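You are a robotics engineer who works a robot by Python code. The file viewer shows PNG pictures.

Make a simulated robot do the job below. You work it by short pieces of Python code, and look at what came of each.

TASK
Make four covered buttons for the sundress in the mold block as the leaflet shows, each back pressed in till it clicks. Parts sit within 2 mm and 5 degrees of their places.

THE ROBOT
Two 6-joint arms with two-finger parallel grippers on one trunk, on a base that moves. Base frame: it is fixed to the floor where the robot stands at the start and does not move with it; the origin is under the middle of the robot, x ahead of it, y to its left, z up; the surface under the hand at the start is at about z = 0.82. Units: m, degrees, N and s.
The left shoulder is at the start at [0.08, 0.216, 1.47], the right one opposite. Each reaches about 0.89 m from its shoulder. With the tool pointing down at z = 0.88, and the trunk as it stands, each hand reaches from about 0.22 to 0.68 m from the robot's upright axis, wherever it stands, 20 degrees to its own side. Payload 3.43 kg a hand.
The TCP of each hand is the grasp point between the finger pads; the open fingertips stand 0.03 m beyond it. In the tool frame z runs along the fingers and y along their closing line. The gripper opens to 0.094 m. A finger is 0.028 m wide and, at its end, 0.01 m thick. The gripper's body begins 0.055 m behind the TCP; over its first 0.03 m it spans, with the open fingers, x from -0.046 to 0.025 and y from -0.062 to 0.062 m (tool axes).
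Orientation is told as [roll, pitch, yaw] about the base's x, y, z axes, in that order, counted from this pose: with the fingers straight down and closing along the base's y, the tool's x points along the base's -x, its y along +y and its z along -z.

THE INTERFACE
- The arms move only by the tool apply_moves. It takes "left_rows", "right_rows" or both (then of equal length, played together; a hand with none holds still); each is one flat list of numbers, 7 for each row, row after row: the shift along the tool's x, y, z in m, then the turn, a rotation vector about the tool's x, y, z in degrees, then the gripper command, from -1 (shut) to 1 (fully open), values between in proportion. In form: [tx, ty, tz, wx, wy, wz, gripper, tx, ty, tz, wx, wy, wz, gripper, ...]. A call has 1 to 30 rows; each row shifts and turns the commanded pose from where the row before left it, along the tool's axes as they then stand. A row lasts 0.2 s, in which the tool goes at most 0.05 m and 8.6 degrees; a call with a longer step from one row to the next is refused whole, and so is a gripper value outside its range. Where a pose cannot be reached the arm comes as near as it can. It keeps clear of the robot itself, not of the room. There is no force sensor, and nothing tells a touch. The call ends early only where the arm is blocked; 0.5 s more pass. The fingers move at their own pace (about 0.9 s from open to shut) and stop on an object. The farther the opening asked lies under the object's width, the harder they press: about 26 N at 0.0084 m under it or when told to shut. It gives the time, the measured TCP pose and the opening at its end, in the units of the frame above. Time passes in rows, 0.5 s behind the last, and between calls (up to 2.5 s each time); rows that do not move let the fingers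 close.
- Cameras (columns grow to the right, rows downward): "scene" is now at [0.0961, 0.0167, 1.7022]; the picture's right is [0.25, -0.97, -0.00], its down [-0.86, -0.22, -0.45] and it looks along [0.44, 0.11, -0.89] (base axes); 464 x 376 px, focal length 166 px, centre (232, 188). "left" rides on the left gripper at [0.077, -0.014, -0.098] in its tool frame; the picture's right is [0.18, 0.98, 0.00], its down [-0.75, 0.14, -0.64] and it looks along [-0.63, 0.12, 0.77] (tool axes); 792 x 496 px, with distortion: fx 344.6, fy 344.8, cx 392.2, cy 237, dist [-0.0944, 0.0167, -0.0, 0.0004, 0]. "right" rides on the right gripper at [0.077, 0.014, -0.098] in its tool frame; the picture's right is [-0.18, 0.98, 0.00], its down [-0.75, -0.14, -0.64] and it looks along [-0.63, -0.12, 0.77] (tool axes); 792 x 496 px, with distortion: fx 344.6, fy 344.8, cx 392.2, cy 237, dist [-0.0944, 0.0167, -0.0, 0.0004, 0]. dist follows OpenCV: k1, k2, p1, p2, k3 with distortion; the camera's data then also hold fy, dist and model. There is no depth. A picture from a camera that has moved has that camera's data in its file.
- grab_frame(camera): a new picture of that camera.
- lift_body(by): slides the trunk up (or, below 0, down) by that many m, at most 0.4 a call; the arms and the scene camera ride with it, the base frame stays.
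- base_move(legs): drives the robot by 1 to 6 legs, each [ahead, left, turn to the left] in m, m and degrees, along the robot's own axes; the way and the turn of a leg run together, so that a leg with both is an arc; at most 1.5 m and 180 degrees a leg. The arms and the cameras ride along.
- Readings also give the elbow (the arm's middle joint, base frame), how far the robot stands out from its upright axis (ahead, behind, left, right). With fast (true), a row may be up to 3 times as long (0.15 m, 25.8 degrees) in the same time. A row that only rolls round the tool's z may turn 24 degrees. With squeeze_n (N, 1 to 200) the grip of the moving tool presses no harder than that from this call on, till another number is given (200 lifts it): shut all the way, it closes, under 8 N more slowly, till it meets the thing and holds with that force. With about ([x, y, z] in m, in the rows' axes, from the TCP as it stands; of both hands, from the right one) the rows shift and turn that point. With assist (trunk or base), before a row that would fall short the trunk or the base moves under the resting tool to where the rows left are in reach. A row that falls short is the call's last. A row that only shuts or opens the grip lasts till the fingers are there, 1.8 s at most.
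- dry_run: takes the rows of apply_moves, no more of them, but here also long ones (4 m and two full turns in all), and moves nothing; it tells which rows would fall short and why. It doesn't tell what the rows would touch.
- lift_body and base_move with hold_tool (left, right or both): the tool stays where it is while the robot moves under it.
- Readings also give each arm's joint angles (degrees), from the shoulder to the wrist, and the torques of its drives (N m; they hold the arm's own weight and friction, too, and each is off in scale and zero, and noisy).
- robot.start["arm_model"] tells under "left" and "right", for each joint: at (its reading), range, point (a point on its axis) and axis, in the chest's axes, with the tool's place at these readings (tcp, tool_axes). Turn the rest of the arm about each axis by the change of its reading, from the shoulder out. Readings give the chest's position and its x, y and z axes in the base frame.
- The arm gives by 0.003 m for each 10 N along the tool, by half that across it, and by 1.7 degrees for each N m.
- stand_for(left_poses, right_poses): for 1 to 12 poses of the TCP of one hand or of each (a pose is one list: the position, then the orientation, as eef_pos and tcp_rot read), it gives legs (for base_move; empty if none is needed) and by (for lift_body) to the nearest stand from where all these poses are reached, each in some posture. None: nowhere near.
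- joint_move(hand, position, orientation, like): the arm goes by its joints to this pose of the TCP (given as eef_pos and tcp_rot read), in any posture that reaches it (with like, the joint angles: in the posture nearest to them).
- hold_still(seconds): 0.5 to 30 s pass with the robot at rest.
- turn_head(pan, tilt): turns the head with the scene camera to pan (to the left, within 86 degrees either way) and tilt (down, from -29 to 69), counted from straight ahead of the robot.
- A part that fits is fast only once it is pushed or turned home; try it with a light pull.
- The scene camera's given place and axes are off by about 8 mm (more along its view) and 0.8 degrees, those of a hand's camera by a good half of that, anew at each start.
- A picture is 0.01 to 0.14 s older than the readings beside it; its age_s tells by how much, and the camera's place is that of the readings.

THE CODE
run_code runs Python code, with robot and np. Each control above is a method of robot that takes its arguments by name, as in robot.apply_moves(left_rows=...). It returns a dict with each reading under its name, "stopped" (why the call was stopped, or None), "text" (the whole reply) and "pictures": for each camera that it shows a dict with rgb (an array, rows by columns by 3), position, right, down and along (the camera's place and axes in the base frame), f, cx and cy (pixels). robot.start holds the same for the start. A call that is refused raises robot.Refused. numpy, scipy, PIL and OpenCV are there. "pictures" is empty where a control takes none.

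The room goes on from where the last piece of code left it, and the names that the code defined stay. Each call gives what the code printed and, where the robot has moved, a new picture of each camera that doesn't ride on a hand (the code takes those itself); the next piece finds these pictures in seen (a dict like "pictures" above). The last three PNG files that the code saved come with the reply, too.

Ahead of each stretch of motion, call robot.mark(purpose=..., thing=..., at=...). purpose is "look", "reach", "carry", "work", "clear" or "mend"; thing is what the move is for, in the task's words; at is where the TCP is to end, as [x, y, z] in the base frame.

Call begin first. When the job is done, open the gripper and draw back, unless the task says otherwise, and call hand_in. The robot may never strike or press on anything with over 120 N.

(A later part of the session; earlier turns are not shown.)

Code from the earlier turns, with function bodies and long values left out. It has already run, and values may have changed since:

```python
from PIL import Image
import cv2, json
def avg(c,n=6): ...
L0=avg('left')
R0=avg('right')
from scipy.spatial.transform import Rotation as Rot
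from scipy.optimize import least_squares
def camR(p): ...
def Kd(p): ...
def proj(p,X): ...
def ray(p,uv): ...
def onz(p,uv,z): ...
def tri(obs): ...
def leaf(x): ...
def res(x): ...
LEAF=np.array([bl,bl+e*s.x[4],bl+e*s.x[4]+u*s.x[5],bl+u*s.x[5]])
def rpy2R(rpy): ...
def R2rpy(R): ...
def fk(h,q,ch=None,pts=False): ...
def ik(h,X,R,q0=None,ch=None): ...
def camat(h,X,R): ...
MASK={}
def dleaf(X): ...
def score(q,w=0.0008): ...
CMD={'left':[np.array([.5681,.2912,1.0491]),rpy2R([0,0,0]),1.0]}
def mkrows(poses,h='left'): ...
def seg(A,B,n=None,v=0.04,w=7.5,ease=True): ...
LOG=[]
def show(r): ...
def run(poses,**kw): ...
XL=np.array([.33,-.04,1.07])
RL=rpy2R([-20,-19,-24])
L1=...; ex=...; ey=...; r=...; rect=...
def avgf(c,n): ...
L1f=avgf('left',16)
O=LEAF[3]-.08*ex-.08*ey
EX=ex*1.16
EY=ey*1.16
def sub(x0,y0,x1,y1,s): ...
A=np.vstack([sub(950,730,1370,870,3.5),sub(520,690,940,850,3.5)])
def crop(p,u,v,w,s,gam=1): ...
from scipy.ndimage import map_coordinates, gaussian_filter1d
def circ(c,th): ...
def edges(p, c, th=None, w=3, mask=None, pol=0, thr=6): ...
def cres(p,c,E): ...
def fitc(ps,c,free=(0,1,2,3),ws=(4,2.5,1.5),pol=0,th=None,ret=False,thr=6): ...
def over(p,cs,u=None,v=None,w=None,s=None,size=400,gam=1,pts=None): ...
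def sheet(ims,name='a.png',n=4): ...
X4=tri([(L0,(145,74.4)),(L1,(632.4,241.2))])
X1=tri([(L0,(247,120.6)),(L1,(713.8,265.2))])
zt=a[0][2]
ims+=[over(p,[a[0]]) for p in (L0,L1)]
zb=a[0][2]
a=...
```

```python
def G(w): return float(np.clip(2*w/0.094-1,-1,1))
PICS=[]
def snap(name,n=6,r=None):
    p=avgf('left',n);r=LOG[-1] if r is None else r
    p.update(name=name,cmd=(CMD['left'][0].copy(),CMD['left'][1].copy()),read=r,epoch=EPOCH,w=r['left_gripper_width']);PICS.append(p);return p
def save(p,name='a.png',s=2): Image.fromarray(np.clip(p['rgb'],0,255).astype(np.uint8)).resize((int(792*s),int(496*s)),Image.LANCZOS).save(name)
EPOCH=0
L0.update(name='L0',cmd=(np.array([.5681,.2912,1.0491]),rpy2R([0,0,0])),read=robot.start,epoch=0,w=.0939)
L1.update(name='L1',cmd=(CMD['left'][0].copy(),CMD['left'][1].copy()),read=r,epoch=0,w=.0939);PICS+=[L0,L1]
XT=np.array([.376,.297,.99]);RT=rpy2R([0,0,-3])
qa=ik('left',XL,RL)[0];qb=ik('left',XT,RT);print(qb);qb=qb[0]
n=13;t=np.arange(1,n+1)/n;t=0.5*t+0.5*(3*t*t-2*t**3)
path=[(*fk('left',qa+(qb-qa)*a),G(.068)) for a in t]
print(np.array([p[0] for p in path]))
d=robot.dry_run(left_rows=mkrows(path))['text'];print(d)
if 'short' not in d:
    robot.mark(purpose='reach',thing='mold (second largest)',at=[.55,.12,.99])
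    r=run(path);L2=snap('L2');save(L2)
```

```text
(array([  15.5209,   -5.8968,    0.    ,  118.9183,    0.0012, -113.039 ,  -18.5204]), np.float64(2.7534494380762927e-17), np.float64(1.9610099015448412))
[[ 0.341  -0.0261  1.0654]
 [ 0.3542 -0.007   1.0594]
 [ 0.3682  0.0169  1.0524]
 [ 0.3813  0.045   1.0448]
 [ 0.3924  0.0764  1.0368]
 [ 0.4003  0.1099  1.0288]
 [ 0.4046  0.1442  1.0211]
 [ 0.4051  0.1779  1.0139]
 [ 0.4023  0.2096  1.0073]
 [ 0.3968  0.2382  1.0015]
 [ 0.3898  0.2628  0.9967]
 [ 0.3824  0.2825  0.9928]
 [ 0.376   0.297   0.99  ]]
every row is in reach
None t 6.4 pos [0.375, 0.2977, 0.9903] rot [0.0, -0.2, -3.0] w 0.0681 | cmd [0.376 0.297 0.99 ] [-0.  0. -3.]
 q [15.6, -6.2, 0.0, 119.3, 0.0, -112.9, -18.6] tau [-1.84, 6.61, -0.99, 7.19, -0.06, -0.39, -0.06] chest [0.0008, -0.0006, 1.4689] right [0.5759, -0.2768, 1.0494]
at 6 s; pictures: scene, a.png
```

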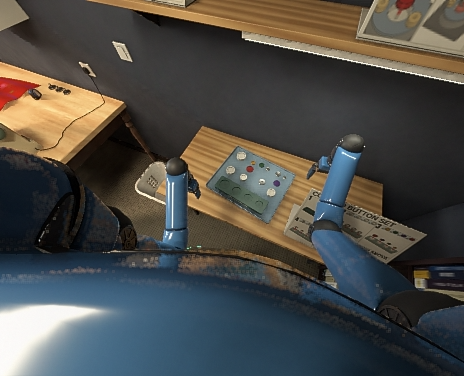

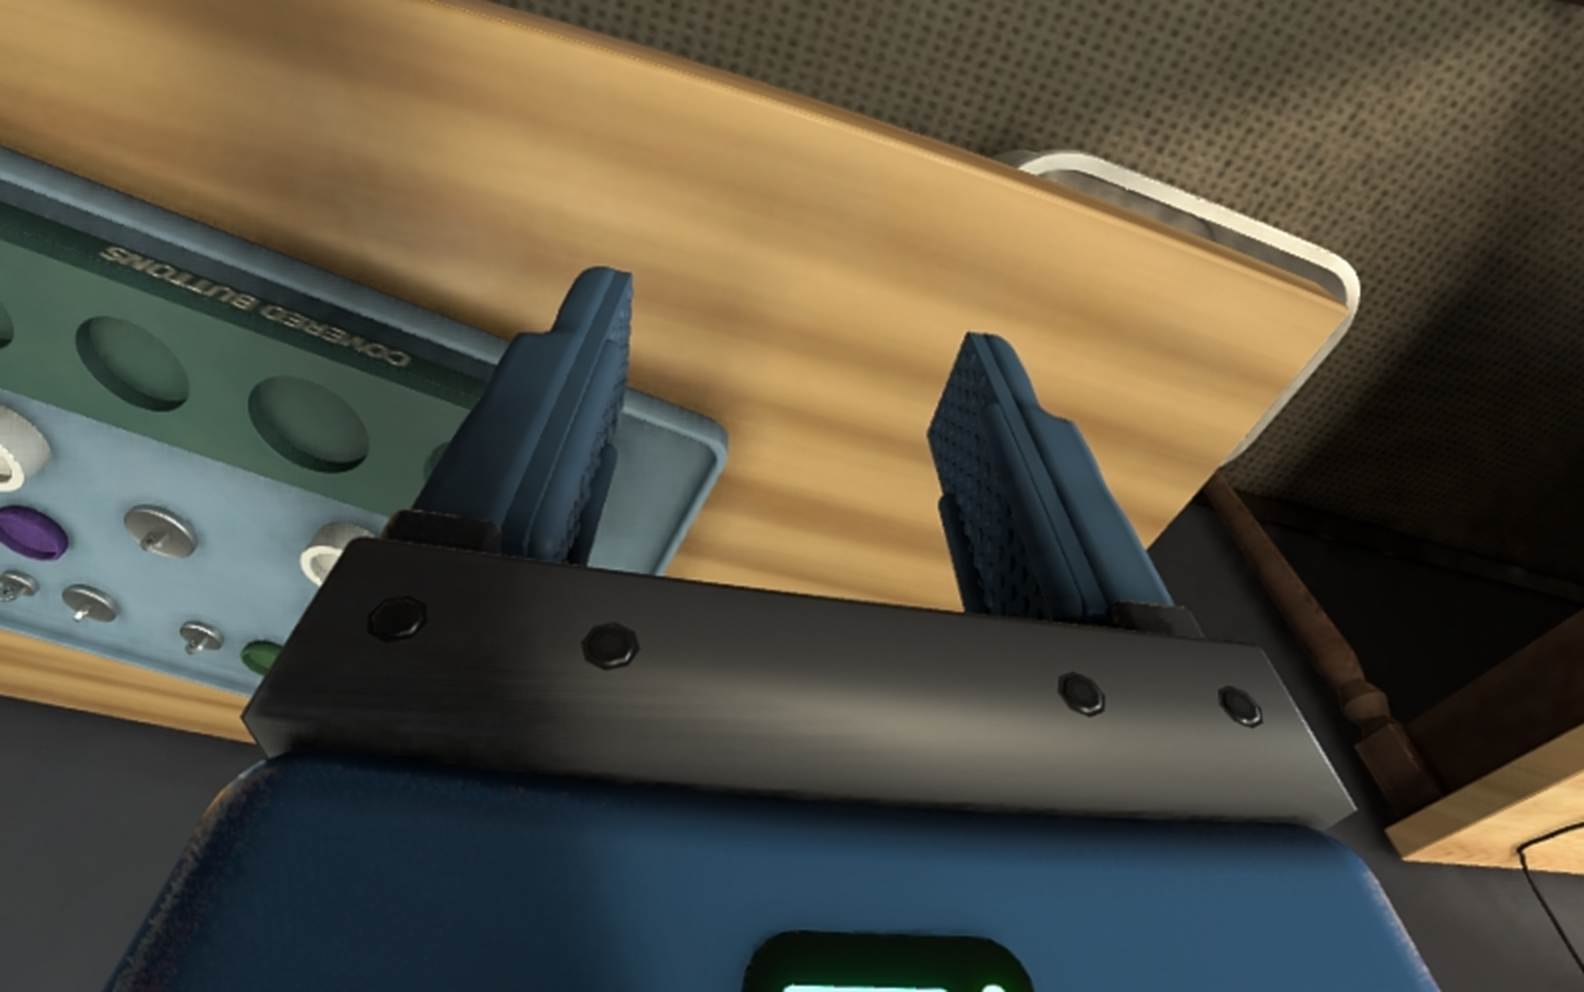

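```python
robot.mark(purpose='reach',thing='mold (second largest)',at=[.55,.12,.99])
r=robot.base_move(legs=[[0.1185,-0.055,-15]]);LOG.append(r);print(r['text'])
EPOCH=1
CMD['left'][0]=np.array(r['left_eef_pos']);CMD['left'][1]=rpy2R([0,0,r['robot x, y, heading'][2]-3])
L3=snap('L3');save(L3);print(L3['position'])
```

```text
time_s: 8.3
left_eef_pos: [0.5493, 0.118, 0.9915]
left_tcp_rot: [-0.1, -0.3, -18.5]
left_gripper_width: 0.0681
left_joint angles: [15.5, -6.1, 0.0, 119.3, -0.1, -112.9, -18.6]
left_joint torques: [-1.04, 6.39, -0.82, 7.58, 0.16, -0.35, -0.19]
left_elbow: [0.2411, 0.1146, 1.1034]
right_eef_pos: [0.5878, -0.4895, 1.0518]
right_tcp_rot: [-0.1, -0.2, -15.5]
right_gripper_width: 0.0938
right_joint angles: [7.1, 26.1, 0.0, 87.6, 0.0, -113.8, -7.1]
right_joint torques: [0.21, 16.64, 0.48, 7.67, -0.11, 0.2, -0.13]
right_elbow: [0.3049, -0.3752, 1.1622]
trunk travel left (down, up): [-0.801, 0.039]
robot x, y, heading: [0.1069, -0.0704, -15.5]
stands out: [0.619, 0.391, 0.371, 0.38]
chest position: [0.1079, -0.0673, 1.469]
chest axes: [[0.9638, -0.2668, 0.002], [0.2668, 0.9638, -0.0015], [-0.0015, 0.002, 1.0]]
head pan, tilt: [14.3, 63.1]
[0.4713 0.1299 1.0894]
at 8 s; pictures: scene, a.png
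```

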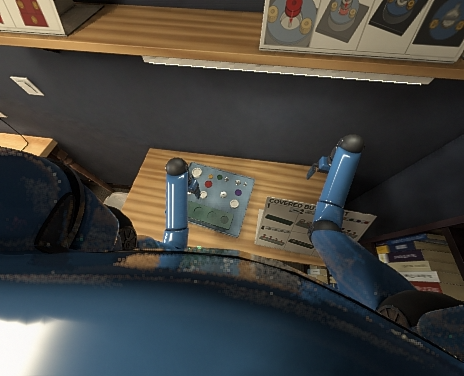

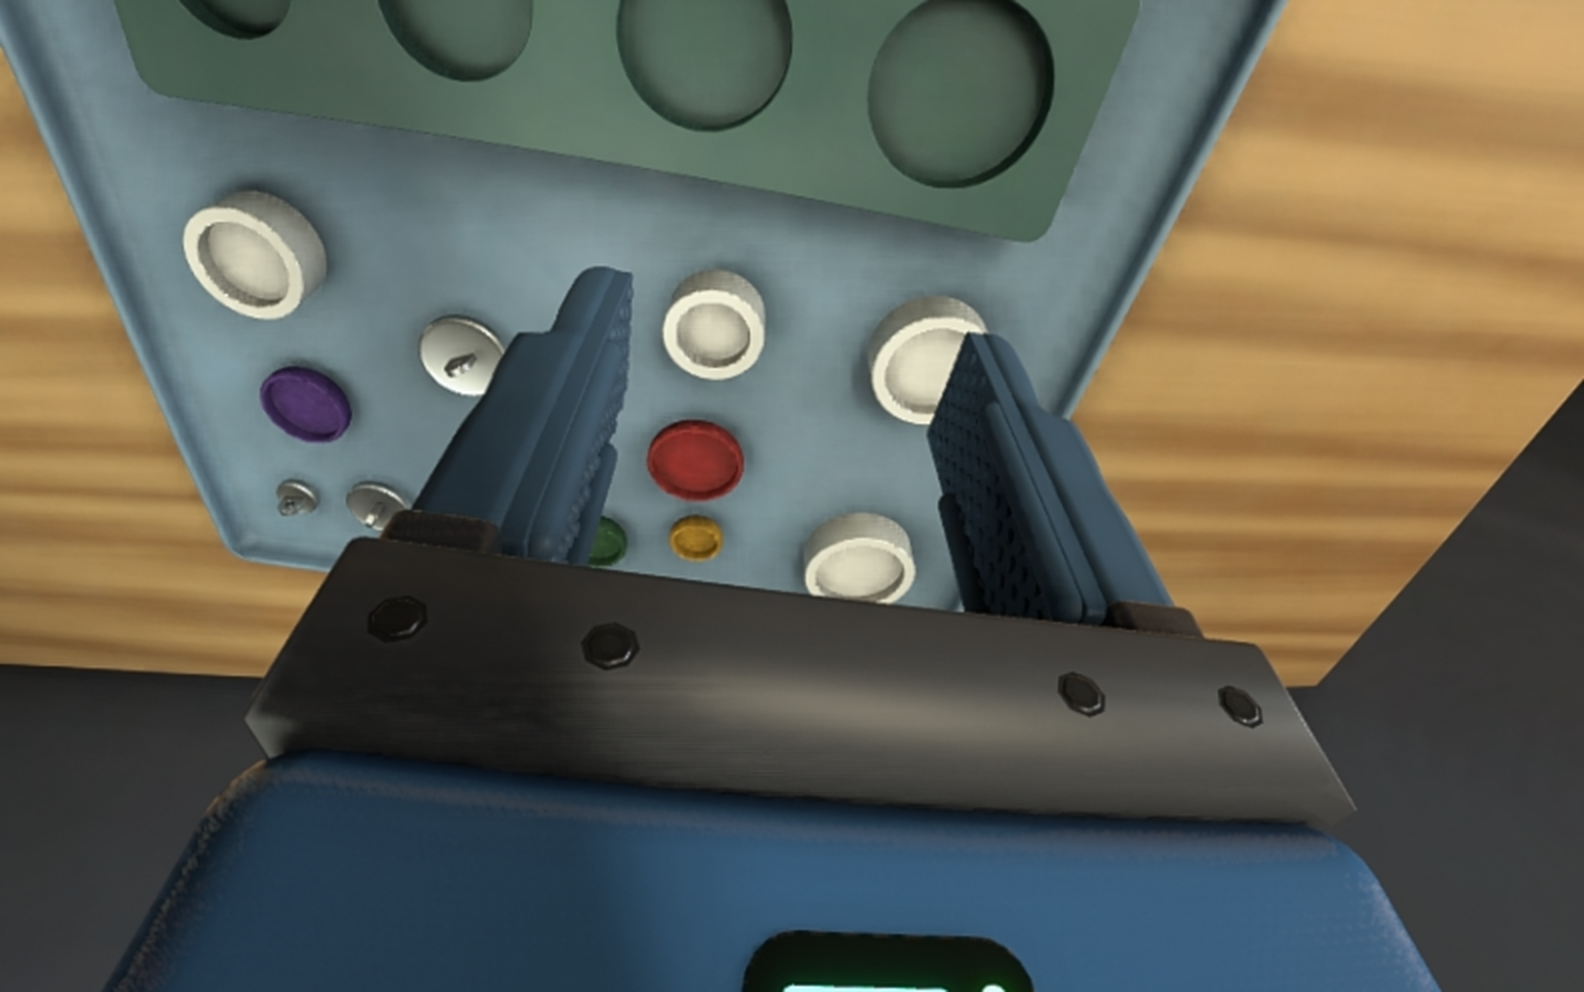

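```python
def grid(o,u,v,w,s):
    o=o.copy()
    for a in range(int(np.ceil((u-w)/10))*10,int(u+w),10):
        x=int((a-u+w)*s);cv2.line(o,(x,0),(x,10),(255,255,0),1);cv2.putText(o,str(a),(x-12,24),0,.4,(255,255,0),1)
    for a in range(int(np.ceil((v-w)/10))*10,int(v+w),10):
        x=int((a-v+w)*s);cv2.line(o,(0,x),(10,x),(255,255,0),1);cv2.putText(o,str(a),(12,x+4),0,.4,(255,255,0),1)
    return o
ims=[grid(crop(p,u,v,50,7,.6),u,v,50,7) for p,u,v in [(L1,270,165),(L0,520,205),(L2,300,170),(L2,490,200)]]
sheet(ims,n=2)
Cn=np.array([[0.18,0.98,0.0],[-0.75,0.14,-0.64],[-0.63,0.12,0.77]]).T
tn=np.array([.077,-.014,-.098])
Rn=Rot.from_rotvec([-33.2,-27.65,75.93],degrees=True).as_matrix()
def camtool(t,R):
    p={k:L0[k] for k in ('f','fy','cx','cy','dist')};p['position']=t;p['right'],p['down'],p['along']=R.T;return p
pc=camtool(tn,Rn)
for w in (.0939,.0681):
    print(proj(pc,np.array([[x,s*w/2,.03] for s in (-1,1) for x in (.014,-.014)])))
```

```text
[[281.557  137.5165]
 [282.2203 195.9205]
 [505.8776 175.8004]
 [483.3609 226.5037]]
[[313.9868 142.6401]
 [311.109  200.2144]
 [477.3567 170.5631]
 [457.4832 222.4792]]
at 8 s; pictures: a.png
```

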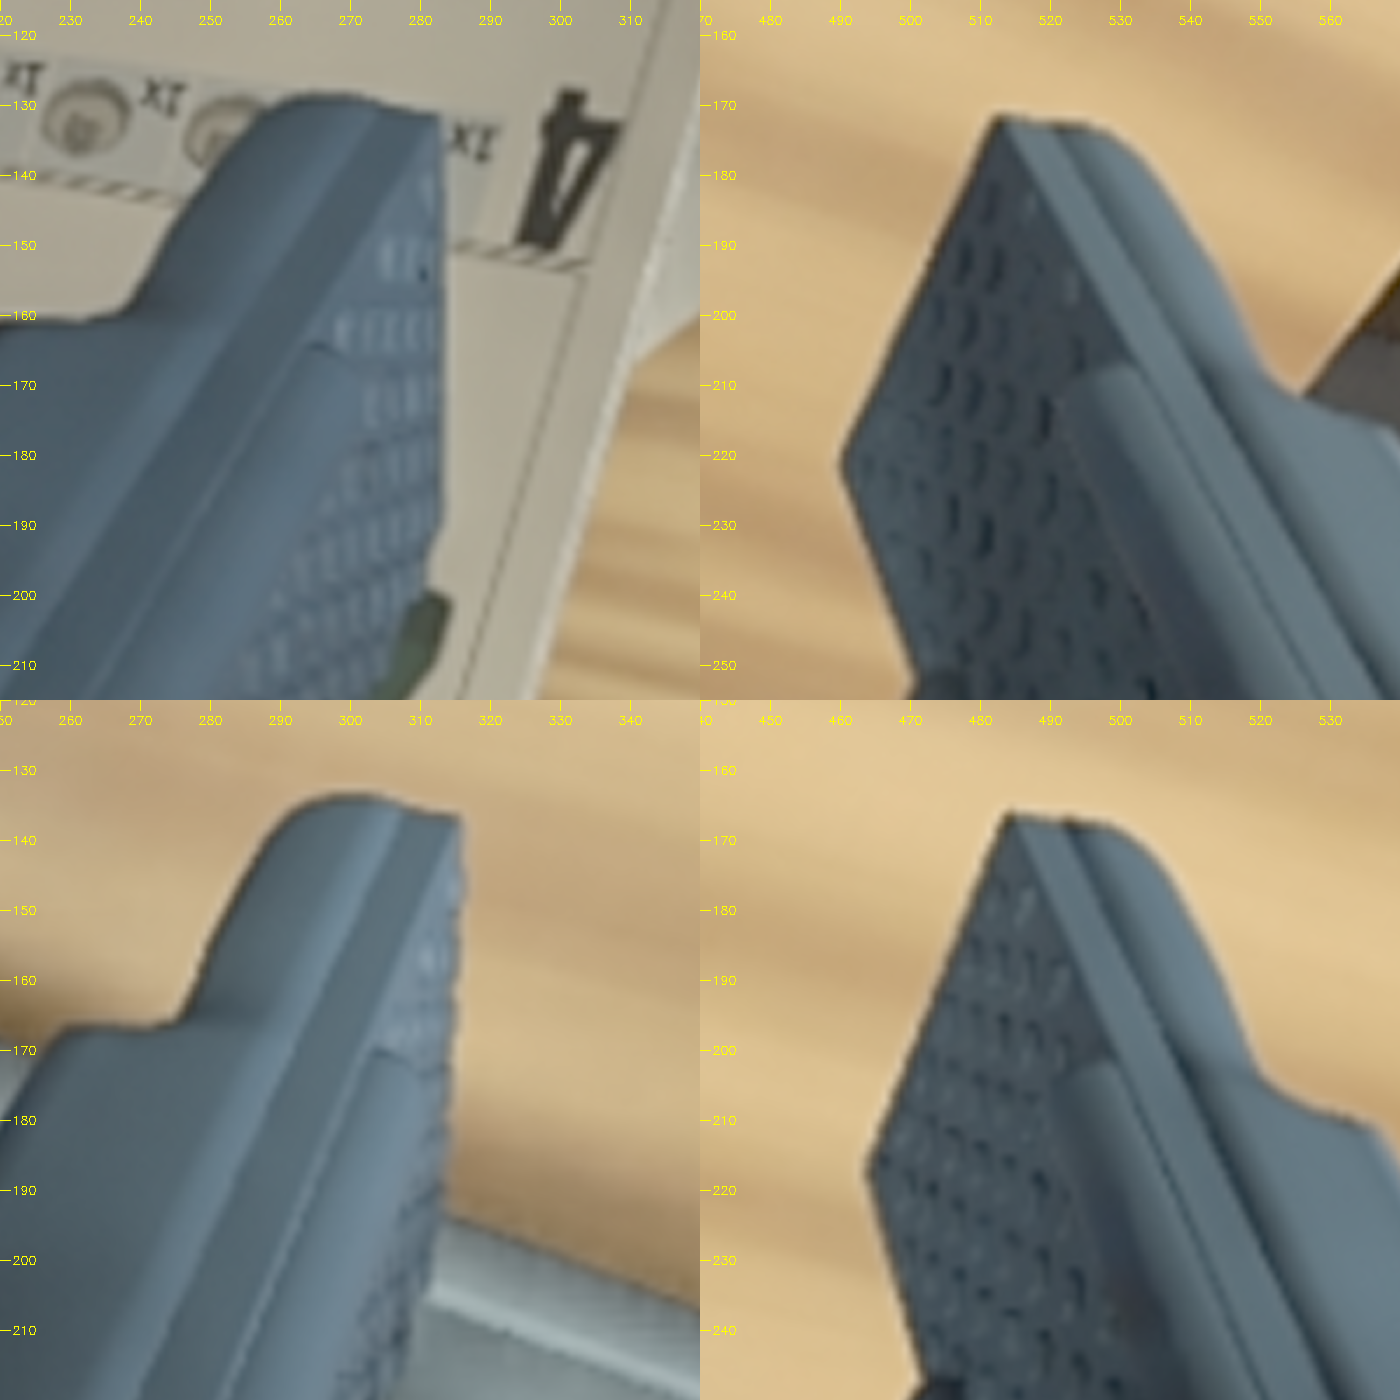

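```python
FING=[(.0939,-1,1,(283.0,131.5)),(.0939,-1,-1,(283.3,190.0)),(.0939,1,1,(512.4,171.3)),(.0939,1,-1,(489.7,221.5)),(.0681,-1,1,(316.0,136.6)),(.0681,1,1,(483.7,166.0)),(.0681,1,-1,(463.3,217.2))]
def fres(x):
    pc=camtool(tn+x[:3]/1000,Rot.from_rotvec(x[3:6],degrees=True).as_matrix()@Rn)
    X=np.array([[sx*(.014+x[6]/1000),sy*(w/2+x[7]/1000),.03] for w,sy,sx,_ in FING])
    return np.r_[((proj(pc,X)-np.array([f[3] for f in FING]))/.4).ravel(),x[:3]/4,x[3:6]/.5,x[6]/.5,x[7]/.5]
s=least_squares(fres,np.zeros(8));HE=s.x.copy();print(HE,s.fun.round(1))
def hecam(x=None):
    x=HE if x is None else x
    return tn+x[:3]/1000,Rot.from_rotvec(x[3:6],degrees=True).as_matrix()@Rn
def fmask(w,held=None):
    pc=camtool(*hecam());m=np.ones((496,792),np.uint8)
    for sy in (-1,1):
        for y0,y1,z0,z1 in [(0,.011,.0305,0),(-.0005,.02,.008,-.058)]:
            q=proj(pc,np.array([[x,sy*(w/2+y),z] for x in (-.0145,.0145) for y in (y0,y1) for z in (z0,z1)]))
            cv2.fillConvexPoly(m,cv2.convexHull(q.round().astype(np.int32)),0)
    cv2.fillPoly(m,[np.array([(50,496),(92,330),(115,280),(172,266),(400,293),(632,320),(680,400),(722,496)])],0)
    if held is not None:
        cv2.fillConvexPoly(m,cv2.convexHull(proj(pc,held).round().astype(np.int32)),0)
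    return cv2.erode(m,np.ones((7,7),np.uint8),borderValue=1)
def toolprior(p):
    r=p['read'];Rc=camR(p)@Rn.T if 'given' not in p else p['given'][1]@Rn.T
    Xc=(p['position'] if 'given' not in p else p['given'][0])-Rc@tn
    Xr=np.array(r['left_eef_pos']);Rr=rpy2R(r['left_tcp_rot'])
    Xf,Rf=fk('left',r['left_joint angles'],np.zeros(3));A=np.array(r['chest axes']).T
    Xf=np.array(r['chest position'])+A@Xf;Rf=A@Rf
    return np.array([Xc,Xr,Xf]),[Rc,Rr,Rf]
def setcam(p,X,R,x=None):
    t,Rc=hecam(x);p['position']=X+R@t;p['right'],p['down'],p['along']=(R@Rc).T
def prep(p,held=None):
    if 'given' not in p: p['given']=(p['position'].copy(),camR(p))
    Xs,Rs=toolprior(p);p['X0']=Xs.mean(0);p['R0']=Rot.from_matrix(np.array(Rs)).mean().as_matrix()
    p['X'],p['R']=p['X0'].copy(),p['R0'].copy();setcam(p,p['X'],p['R']);p['mask']=fmask(p['w'],held);p.setdefault('E',{})
    return Xs,Rs
for p in PICS:
    Xs,Rs=prep(p);print(p['name'],((Xs-p['cmd'][0])*1000).round(1).tolist(),[Rot.from_matrix(R@p['cmd'][1].T).as_rotvec(degrees=True).round(2).tolist() for R in Rs])
# first guesses from L3
ZM=.845;ZP=.845;ZS=.834
C={}
for nm,uv,z,r_ in [('m1',(429,284),ZM,.029),('m2',(466,184),ZM,.026),('m3',(121,131),ZM,.023),('m4',(356,168),ZM,.02),('p1',(480,45),ZP,.0297),('p2',(352,18),ZP,.0267),('p3',(228,-4),ZP,.0237),('p4',(113,-22),ZP,.0207)]:
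    c,info=fitc([L3],[*onz(L3,uv,z)[0],r_],free=(0,1,3) if nm!='p4' else (0,1),ws=(6,3,1.5),pol=-1 if nm[0]=='m' else 1,thr=3);C[nm]=c;print(nm,c,info)
sheet([over(L3,[c]) for c in C.values()])
```

```text
[-3.2715 -1.4142  1.1858 -0.0959 -0.1367 -0.0456 -0.4404  0.3193] [-0.1  0.   0.2 -0.4  0.2 -0.2 -0.3  0.1  0.1  0.4 -0.2 -0.4  0.2  0.5 -0.8 -0.4  0.3 -0.2 -0.3 -0.1 -0.9  0.6]
L0 [[-0.5, 2.0, -0.2], [-0.3, 0.0, -0.1], [-0.1, 0.1, -0.4]] [[0.03, -0.08, 0.04], [0.0, 0.0, -0.1], [0.01, 0.0, -0.0]]
L1 [[1.1, 0.4, 1.6], [-0.5, 2.0, 0.8], [0.4, 0.3, 0.9]] [[0.32, -0.14, 0.04], [0.35, -0.15, 0.13], [0.23, -0.22, 0.1]]
L2 [[-1.1, 1.2, 1.0], [-1.0, 0.7, 0.3], [-1.7, 0.1, 0.4]] [[0.06, -0.16, -0.04], [-0.01, -0.2, 0.0], [0.06, -0.21, 0.0]]
L3 [[-0.1, 0.8, 0.2], [0.0, 0.0, 0.0], [-0.5, 0.8, -0.1]] [[0.06, -0.26, -0.05], [-0.19, -0.25, -0.0], [-0.02, -0.4, -0.03]]
m1 [0.755  0.1292 0.845  0.0291] ([53], 0.08)
m2 [0.6332 0.1684 0.845  0.026 ] ([48], 0.06)
m3 [ 0.5446 -0.0947  0.845   0.0231] ([90], 0.08)
m4 [0.6038 0.081  0.845  0.02  ] ([90], 0.1)
p1 [0.5274 0.1775 0.845  0.0302] ([74], 0.09)
p2 [0.5009 0.0987 0.845  0.0272] ([55], 0.07)
p3 [0.4761 0.0256 0.845  0.0243] ([42], 0.08)
p4 [ 0.4538 -0.0422  0.845   0.0207] ([29], 0.13)
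at 8 s; pictures: a.png
```

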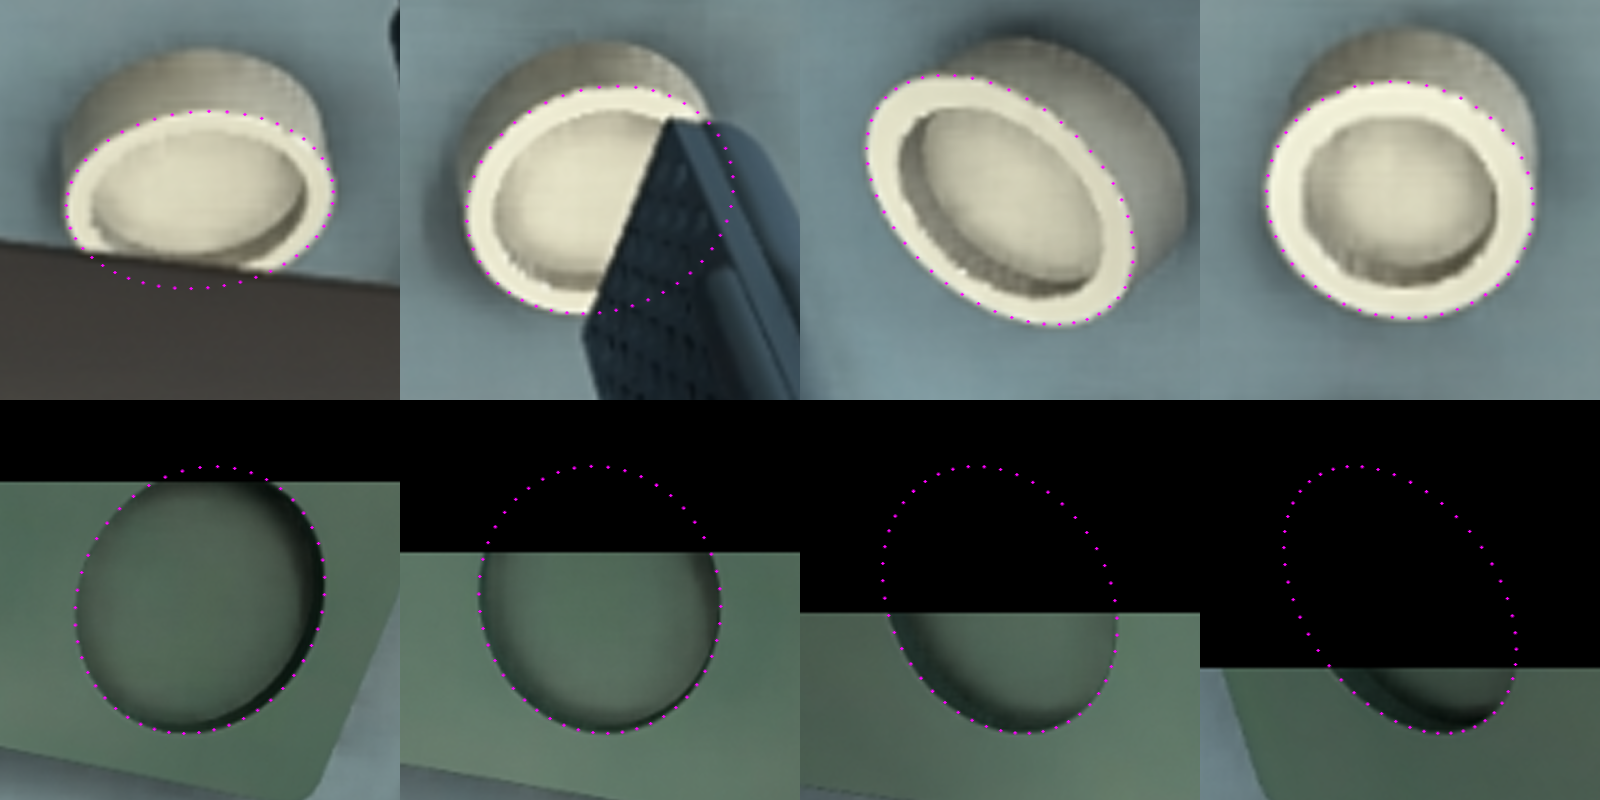

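```python
def observe(p,nm,c0=None,pol=None,ws=(6,3,1.5),thr=3,minn=22,freer=True,quiet=False):
    c0=C[nm] if c0 is None else c0
    if pol is None: pol={'m':-1,'p':1,'i':1}.get(nm[0],0)
    if len(edges(p,c0,w=ws[0],pol=pol,thr=thr))<minn: return None
    c,_=fitc([p],c0,free=(0,1),ws=ws,pol=pol,thr=thr)
    c,info,Es=fitc([p],c,free=(0,1,3) if freer else (0,1),ws=(1.5,),pol=pol,thr=thr,ret=True)
    E=Es[0];E=E[np.abs(cres(p,c,E))<.45]
    if not quiet: print(p['name'],nm,c,((c-c0)*1000).round(1),len(E),info[1])
    if len(E)>=minn and abs(c[3]-c0[3])<.001: p['E'][nm]=E[::2];return c
ZG={}  # name -> z group
def BA(pics=None,verbose=True):
    global HE,EP
    pics=[p for p in (PICS if pics is None else pics) if p['E']]
    names=sorted({n for p in pics for n in p['E']});zg=sorted({ZG.get(n,n[0]) for n in names})
    z0=[np.mean([C[n][2] for n in names if ZG.get(n,n[0])==k]) for k in zg]
    x0=np.r_[HE,EP,np.array(z0)*1000,np.concatenate([C[n][[0,1,3]]*1000 for n in names]),np.concatenate([p.get('d',np.zeros(6)) for p in pics])]
    o1=14;o2=o1+len(zg);o3=o2+3*len(names)
    def unpack(x): return {n:np.array([x[o2+3*i],x[o2+3*i+1],x[o1+zg.index(ZG.get(n,n[0]))],x[o2+3*i+2]])/1000 for i,n in enumerate(names)}
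    def pose(p,d,x):
        X=p['X0']+d[:3]/1000;R=Rot.from_rotvec(d[3:],degrees=True).as_matrix()@p['R0']
        if p['epoch']==0:
            Re=Rot.from_rotvec(x[11:14],degrees=True).as_matrix();X=Re@(X-[.1,0,.85])+[.1,0,.85]+x[8:11]/1000;R=Re@R
        return X,R
    K,dd=Kd(L0)
    for p in pics:
        p['N']={n:np.c_[cv2.undistortPointsIter(E[:,None,:],K,dd,None,None,(3,50,1e-10))[:,0],np.ones(len(E))] for n,E in p['E'].items()}
    def pres(p,d,x,cs):
        X,R=pose(p,d,x);t,Rc=hecam(x[:8]);O=X+R@t;M=R@Rc;out=[]
        for n,N in p['N'].items():
            c=cs[n];v=N@M.T;k=(c[2]-O[2])/v[:,2];Q=O[:2]+v[:,:2]*k[:,None]-c[:2];rr=np.linalg.norm(Q,axis=1);u=Q/rr[:,None]
            gx=k*(u@M[:2,0]-(u*v[:,:2]).sum(1)*M[2,0]/v[:,2]);gy=k*(u@M[:2,1]-(u*v[:,:2]).sum(1)*M[2,1]/v[:,2])
            out.append((rr-c[3])/np.hypot(gx,gy)*344.7/.5)
        out.append(d/[.5,.5,.5,.08,.08,.08])
        return np.concatenate(out)
    def f(x):
        cs=unpack(x)
        return np.concatenate([fres(x[:8]),x[8:14]/[3,3,.7,.1,.1,.2]]+[pres(p,x[o3+6*i:o3+6*i+6],x,cs) for i,p in enumerate(pics)])
    n0=len(fres(HE))+6;cs=unpack(x0);ls=[len(pres(p,np.zeros(6),x0,cs)) for p in pics]
    Sp=np.zeros((n0+sum(ls),len(x0)),bool);Sp[:,:o3]=True;a=n0
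    for i,l in enumerate(ls): Sp[a:a+l,o3+6*i:o3+6*i+6]=True;a+=l
    from scipy.optimize._numdiff import approx_derivative,group_columns
    from scipy.sparse import csr_matrix
    Sp=csr_matrix(Sp);gr=group_columns(Sp)
    s=least_squares(f,x0,jac=lambda x:approx_derivative(f,x,method='2-point',abs_step=1e-4,sparsity=(Sp,gr)).toarray(),max_nfev=8)
    x=s.x;HE=x[:8].copy();EP=x[8:14].copy();C.update(unpack(x))
    for i,p in enumerate(pics):
        p['d']=x[o3+6*i:o3+6*i+6].copy();p['X'],p['R']=pose(p,p['d'],x);setcam(p,p['X'],p['R'])
    sd=np.sqrt(np.diag(np.linalg.inv(s.jac.T@s.jac)))
    if verbose:
        print('HE',HE.round(2),'sd',sd[:8].round(2),'EP',EP.round(2),'rms px',(np.sqrt(np.mean(s.fun[n0:]**2))*.5).round(2))
        print('z',dict(zip(zg,x[o1:o2].round(1))),sd[o1:o2].round(2))
        for n in names: print(n,(C[n]*1000).round(2))
        for p in pics[-4:]: print(p['name'],p['d'].round(2),'vs cmd',((p['X']-p['cmd'][0])*1000).round(1),Rot.from_matrix(p['R']@p['cmd'][1].T).as_rotvec(degrees=True).round(2))
EP=np.zeros(6)
for p in PICS:
    for n in list(C): observe(p,n)
BA()
```

```text
L0 m2 [0.6333 0.1684 0.845  0.0261] [ 0.1 -0.   0.   0.1] 59 0.08
L0 m4 [0.6037 0.0808 0.845  0.0199] [-0.  -0.1  0.  -0.1] 82 0.1
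L0 p1 [0.5272 0.1761 0.845  0.0303] [-0.3 -1.4  0.   0.1] 37 0.09
L1 m1 [0.7589 0.127  0.845  0.0299] [ 3.9 -2.2  0.   0.8] 40 0.09
L1 m2 [0.6359 0.1669 0.845  0.0261] [ 2.7 -1.5  0.   0.1] 88 0.14
L1 m3 [ 0.5481 -0.096   0.845   0.0232] [ 3.6 -1.3  0.   0.1] 74 0.08
L1 m4 [0.6067 0.0794 0.845  0.0201] [ 2.9 -1.6  0.   0.1] 88 0.09
L1 p1 [0.532  0.1767 0.845  0.0301] [ 4.5 -0.8  0.  -0.1] 59 0.07
L1 p2 [0.5056 0.0979 0.845  0.0271] [ 4.7 -0.8  0.  -0.2] 90 0.05
L1 p3 [0.4811 0.0249 0.845  0.0242] [ 5.  -0.8  0.  -0.1] 90 0.05
L1 p4 [ 0.4586 -0.0424  0.845   0.0212] [ 4.8 -0.2  0.   0.5] 90 0.09
L2 m3 [ 0.546  -0.0979  0.845   0.0242] [ 1.5 -3.2  0.   1.1] 25 0.08
L2 p2 [0.5044 0.0952 0.845  0.0273] [ 3.4 -3.5  0.   0.1] 90 0.08
L2 p3 [0.4798 0.0217 0.845  0.0243] [ 3.6 -3.9  0.   0. ] 90 0.08
L3 m1 [0.755  0.1292 0.845  0.0291] [-0.  0.  0. -0.] 50 0.08
L3 m2 [0.6332 0.1684 0.845  0.026 ] [0. 0. 0. 0.] 48 0.06
L3 m3 [ 0.5446 -0.0947  0.845   0.0231] [ 0. -0.  0. -0.] 90 0.08
L3 m4 [0.6038 0.081  0.845  0.02  ] [ 0.  0.  0. -0.] 88 0.1
L3 p1 [0.5274 0.1775 0.845  0.0302] [-0. -0.  0.  0.] 74 0.09
L3 p2 [0.5009 0.0987 0.845  0.0272] [ 0. -0.  0. -0.] 55 0.07
L3 p3 [0.4761 0.0256 0.845  0.0243] [-0. -0.  0. -0.] 42 0.08
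L3 p4 [ 0.4531 -0.042   0.845   0.0213] [-0.7  0.1  0.   0.6] 29 0.09
HE [-3.38 -2.15  0.1  -0.27  0.1  -0.22 -0.39  0.61] sd [0.54 0.23 0.82 0.07 0.11 0.07 0.11 0.27] EP [-0.86  0.72  0.03 -0.   -0.03 -0.03] rms px 0.15
z {'m': np.float64(846.1), 'p': np.float64(848.9)} [1.28 1.24]
m1 [753.27 130.21 846.13  29.04]
m2 [631.91 169.17 846.13  25.98]
m3 [544.08 -93.02 846.13  22.96]
m4 [602.66  81.79 846.13  19.91]
p1 [525.85 177.43 848.88  29.86]
p2 [499.87  99.42 848.88  26.83]
p3 [475.68  27.22 848.88  23.86]
p4 [453.29 -39.34 848.88  20.83]
L0 [ 0.19 -0.27  0.18 -0.03 -0.03  0.05] vs cmd [-0.9  0.9  0.2] [-0.02 -0.09 -0.  ]
L1 [-0.19  0.22 -0.19  0.    0.04  0.02] vs cmd [-0.8  1.7  1. ] [ 0.29 -0.16  0.08]
L2 [-0.02  0.08  0.03 -0.    0.   -0.02] vs cmd [-2.1  1.3  0.8] [ 0.03 -0.22 -0.06]
L3 [ 0.02 -0.02 -0.02  0.02  0.01  0.01] vs cmd [-0.2  0.5  0. ] [-0.03 -0.3  -0.02]
at 8 s; pictures: none, as the robot has not moved
```

```python
def zscan(p,c,far,zs,half=50):
    a=np.arctan2(c[1]-p['position'][1],c[0]-p['position'][0])+(0 if far else np.pi)
    th=a+np.radians(np.linspace(-half,half,41));im=p['rgb'].astype(np.float32);out=[]
    for z in zs:
        uv=proj(p,circ([c[0],c[1],c[2]+z,c[3]],th))
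        out.append([map_coordinates(im[...,k],[uv[:,1]-.5,uv[:,0]-.5],order=1).mean() for k in range(3)])
    out=np.array(out);g_=np.linalg.norm(np.gradient(out,axis=0),axis=1)
    pk=[i for i in range(1,len(zs)-1) if g_[i]>g_[i-1] and g_[i]>=g_[i+1] and g_[i]>.15*g_.max()]
    return [(round(zs[i]*1000,1),round(float(g_[i]),1)) for i in pk]
zs=np.arange(-.028,.004,.0001)
for p,n in [(L1,'p4'),(L1,'p3'),(L1,'p2'),(L2,'p2'),(L2,'p3')]: print(p['name'],n,zscan(p,C[n],True,zs))
for p,n in [(L1,'m4'),(L1,'m2'),(L1,'m3'),(L3,'m3'),(L3,'m4'),(L0,'m4')]:
    c=C[n].copy();print(p['name'],n,'outer',zscan(p,c,False,zs));c[3]-=.0056;print('   inner',zscan(p,c,True,zs))
for k in '1234':
    C['i'+k]=C['m'+k]-[0,0,0,.0056];ZG['i'+k]='m'
    for p in (L0,L1,L3): observe(p,'i'+k,ws=(2,1.5))
```

```text
L1 p4 [(np.float64(-8.1), 2.0), (np.float64(0.2), 3.5)]
L1 p3 [(np.float64(-8.3), 2.1), (np.float64(-0.0), 4.0)]
L1 p2 [(np.float64(-8.2), 2.5), (np.float64(-0.0), 5.0)]
L2 p2 [(np.float64(-8.7), 1.0), (np.float64(0.1), 3.9)]
L2 p3 [(np.float64(-8.6), 1.3), (np.float64(-0.0), 4.8)]
L1 m4 outer [(np.float64(-0.2), 6.3)]
   inner [(np.float64(-27.4), 3.8), (np.float64(-25.9), 1.7), (np.float64(-6.5), 4.9), (np.float64(-0.0), 10.2)]
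L1 m2 outer [(np.float64(-0.2), 8.4)]
   inner [(np.float64(-6.4), 6.4), (np.float64(-0.0), 8.4)]
L1 m3 outer [(np.float64(-18.1), 1.2), (np.float64(0.1), 5.3)]
   inner [(np.float64(-12.5), 0.9), (np.float64(-6.6), 3.0), (np.float64(0.3), 5.9)]
L3 m3 outer [(np.float64(-18.5), 3.4), (np.float64(-0.1), 5.5)]
   inner [(np.float64(-10.2), 1.3), (np.float64(-9.7), 1.3), (np.float64(-6.6), 3.3), (np.float64(0.2), 7.8)]
L3 m4 outer [(np.float64(-18.9), 1.1), (np.float64(-18.5), 1.2), (np.float64(-17.3), 0.9), (np.float64(-0.6), 4.4), (np.float64(0.1), 4.8), (np.float64(1.2), 3.2)]
   inner [(np.float64(-6.7), 2.4), (np.float64(0.1), 6.8)]
L0 m4 outer [(np.float64(-22.4), 0.6), (np.float64(-18.5), 3.8), (np.float64(-0.2), 3.0), (np.float64(0.1), 3.1)]
   inner [(np.float64(-11.5), 1.1), (np.float64(-10.7), 1.2), (np.float64(-10.4), 1.2), (np.float64(-7.5), 0.9), (np.float64(0.4), 5.8)]
L1 i1 [0.7532 0.1302 0.8461 0.0234] [-0.1 -0.   0.  -0.1] 43 0.07
L3 i1 [0.7532 0.1302 0.8461 0.0235] [-0.1 -0.1  0.   0.1] 54 0.08
L0 i2 [0.6317 0.1691 0.8461 0.0206] [-0.2 -0.   0.   0.3] 56 0.1
L1 i2 [0.6318 0.1691 0.8461 0.0205] [-0.2 -0.1  0.   0.1] 88 0.09
L3 i2 [0.6318 0.1691 0.8461 0.0206] [-0.1 -0.1  0.   0.2] 48 0.1
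L1 i3 [ 0.544  -0.093   0.8461  0.0176] [-0.1  0.1  0.   0.2] 89 0.1
L3 i3 [ 0.5441 -0.093   0.8461  0.0176] [0.  0.1 0.  0.3] 90 0.09
L0 i4 [0.6026 0.0817 0.8461 0.0147] [-0.1 -0.1  0.   0.4] 90 0.1
L1 i4 [0.6023 0.0818 0.8461 0.0144] [-0.4  0.   0.   0.1] 90 0.08
L3 i4 [0.6025 0.0817 0.8461 0.0146] [-0.2 -0.   0.   0.3] 89 0.1
at 8 s; pictures: none, as the robot has not moved
```

```python
YAW=-18.5
def RZ(y): return rpy2R([0,0,y])
def bez(P,R2,g,n=None,v=.035,w=18,gat=0):
    X,R,g0=CMD['left'];P=[X]+[np.array(a,float) for a in P]
    t=np.linspace(0,1,400)[:,None];Q=[np.tile(a,(400,1)) for a in P]
    while len(Q)>1: Q=[a*(1-t)+b*t for a,b in zip(Q[:-1],Q[1:])]
    Q=Q[0];s=np.r_[0,np.cumsum(np.linalg.norm(np.diff(Q,axis=0),axis=1))]
    rv=Rot.from_matrix(R.T@R2).as_rotvec()
    if n is None: n=max(2,int(np.ceil(1.3*max(s[-1]/v,np.degrees(np.linalg.norm(rv))/6.4))))
    a=np.arange(1,n+1)/n;a=0.4*a+0.6*(3*a*a-2*a**3)
    return [(np.array([np.interp(b*s[-1],s,Q[:,k]) for k in range(3)]),R@Rot.from_rotvec(rv*b).as_matrix(),g if b>=gat else g0) for b in a]
def look(name,names,held=None,ba=True,quiet=False,**kw):
    p=snap(name);prep(p,held)
    for n in names: observe(p,n,quiet=quiet,**kw)
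    if ba: BA()
    return p
robot.mark(purpose='reach',thing='mold (second largest)',at=[*C['m2'][:2],.869])
T=np.array([*C['m2'][:2],.90])
r=run(bez([T+[0,0,.04],T],RZ(YAW),G(.068)))
L4=look('L4',list(C),ws=(8,4,1.5));save(L4)
```

```text
None t 10.1 pos [0.6321, 0.1687, 0.899] rot [0.0, -0.2, -18.5] w 0.0681 | cmd [0.6319 0.1692 0.9   ] [  0.    0.  -18.5]
 q [23.1, 5.4, 0.0, 89.8, 0.0, -95.0, -26.2] tau [-1.53, 9.55, -0.88, 7.44, 0.0, -0.45, 0.0] chest [0.1101, -0.0714, 1.4687] right [0.5901, -0.4904, 1.0484]
L4 m2 [0.6309 0.1689 0.8461 0.026 ] [-1.1 -0.2  0.  -0. ] 89 0.09
L4 m4 [0.6017 0.0815 0.8461 0.02  ] [-1.  -0.3  0.   0.1] 89 0.12
L4 i2 [0.6307 0.1689 0.8461 0.0206] [-1.2 -0.3  0.   0.2] 84 0.15
L4 i4 [0.6016 0.0816 0.8461 0.0146] [-1.1 -0.2  0.   0.3] 89 0.11
HE [-3.32 -2.22 -0.01 -0.28  0.1  -0.23 -0.38  0.65] sd [0.51 0.21 0.8  0.06 0.1  0.07 0.11 0.26] EP [-1.19  0.5   0.04 -0.02 -0.02 -0.03] rms px 0.16
z {'m': np.float64(846.3), 'p': np.float64(849.1)} [1.11 1.1 ]
i1 [752.5  130.08 846.34  23.49]
i2 [631.08 169.   846.34  20.55]
i3 [543.61 -92.94 846.34  17.6 ]
i4 [601.95  81.75 846.34  14.57]
m1 [752.54 130.18 846.34  29.02]
m2 [631.22 169.04 846.34  25.95]
m3 [543.61 -93.   846.34  22.94]
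m4 [602.02  81.72 846.34  19.93]
p1 [525.29 177.3  849.08  29.85]
p2 [499.35  99.33 849.08  26.81]
p3 [475.2   27.16 849.08  23.84]
p4 [452.85 -39.38 849.08  20.82]
L1 [-0.13  0.28 -0.18 -0.01  0.03  0.02] vs cmd [-1.1  1.6  1. ] [ 0.26 -0.16  0.08]
L2 [-0.03  0.06  0.06 -0.01 -0.   -0.02] vs cmd [-2.4  1.1  0.7] [ 0.   -0.21 -0.06]
L3 [-0.39 -0.08 -0.09 -0.    0.02  0.02] vs cmd [-0.6  0.4 -0.1] [-0.05 -0.28 -0.01]
L4 [ 0.42  0.06  0.07  0.03 -0.01 -0.  ] vs cmd [ 1.  -1.1 -0.7] [ 0.03 -0.24 -0.  ]
at 10 s; pictures: scene, a.png
```

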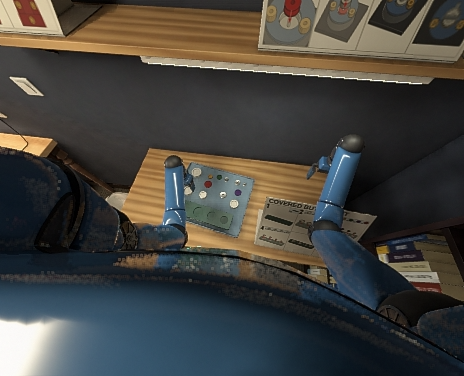

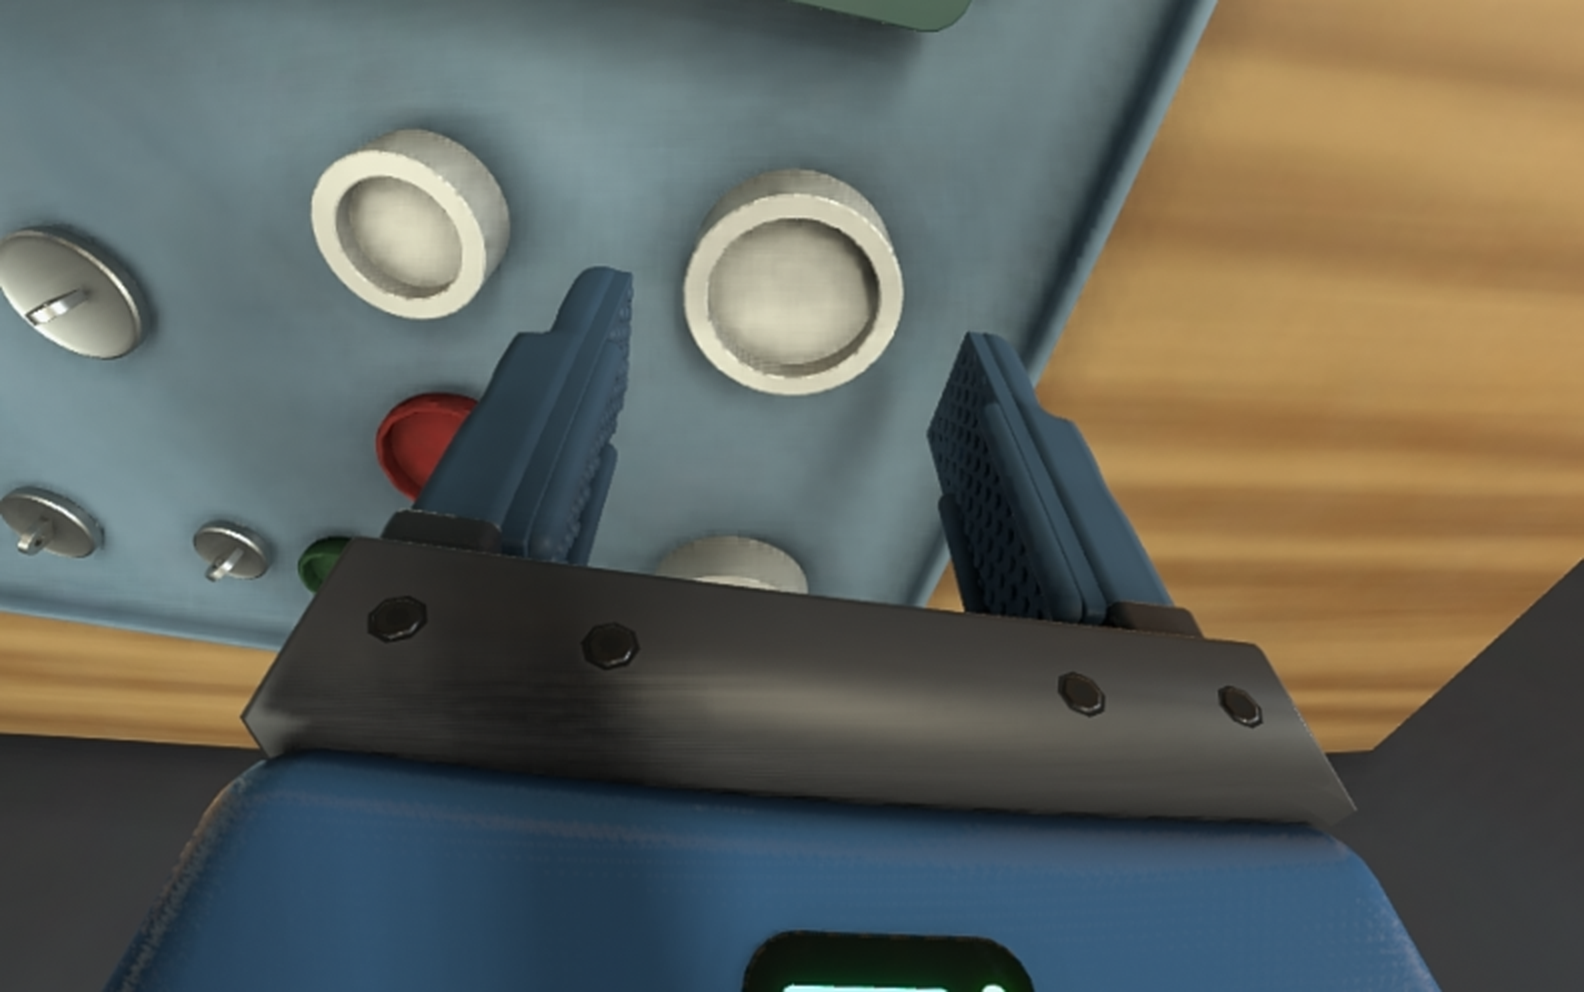

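```python
def off(p): return p['X']-p['cmd'][0]
T=np.array([*C['m2'][:2],C['m2'][2]-.007+.03])-off(L4)
P=bez([T+[0,0,.01],T],RZ(YAW),G(.068),n=3)
r=run(P+[(T,RZ(YAW),G(.068)),(T,RZ(YAW),G(.0445))])
print(r['text'])
L5=look('L5',['m2','i2','m4','i4'],ba=False);save(L5)
```

```text
None t 12.0 pos [0.632, 0.1692, 0.8682] rot [0.0, -0.2, -18.5] w 0.0513 | cmd [0.6303 0.1702 0.8701] [  0.    0.  -18.5]
 q [23.3, 5.6, 0.0, 84.2, 0.0, -89.7, -26.3] tau [-1.5, 10.7, -1.05, 6.72, 0.01, -0.34, -0.17] chest [0.1102, -0.0713, 1.4687] right [0.5902, -0.4903, 1.0485]
time_s: 12.0
left_eef_pos: [0.632, 0.1692, 0.8682]
left_tcp_rot: [0.0, -0.2, -18.5]
left_gripper_width: 0.0513
left_joint angles: [23.3, 5.6, 0.0, 84.2, 0.0, -89.7, -26.3]
left_joint torques: [-1.5, 10.7, -1.05, 6.72, 0.01, -0.34, -0.17]
left_elbow: [0.32, 0.1254, 1.109]
right_eef_pos: [0.5902, -0.4903, 1.0485]
right_tcp_rot: [0.0, -0.1, -15.5]
right_gripper_width: 0.0938
right_joint angles: [7.1, 26.1, 0.0, 87.6, 0.0, -113.8, -7.1]
right_joint torques: [-0.09, 17.48, 0.3, 7.32, -0.01, 0.17, -0.23]
right_elbow: [0.3049, -0.3752, 1.1622]
left joints allow a turn about the tool's z of: [140.0, -190.0]
trunk travel left (down, up): [-0.801, 0.039]
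robot x, y, heading: [0.1072, -0.0707, -15.5]
stands out: [0.621, 0.391, 0.42, 0.38]
chest position: [0.1102, -0.0713, 1.4687]
chest axes: [[0.9638, -0.2666, -0.0002], [0.2666, 0.9638, 0.0], [0.0001, 0.0, 1.0]]
head pan, tilt: [14.3, 63.1]
L5 m2 [0.631  0.1692 0.8463 0.0257] [-0.2  0.1  0.  -0.2] 55 0.07
L5 i2 [0.6309 0.1691 0.8463 0.0204] [-0.1  0.2  0.  -0.2] 81 0.16
L5 m4 [0.6017 0.0818 0.8463 0.0198] [-0.3  0.   0.  -0.1] 90 0.13
L5 i4 [0.6017 0.0819 0.8463 0.0144] [-0.2  0.1  0.  -0.2] 89 0.12
at 12 s; pictures: scene, a.png
```

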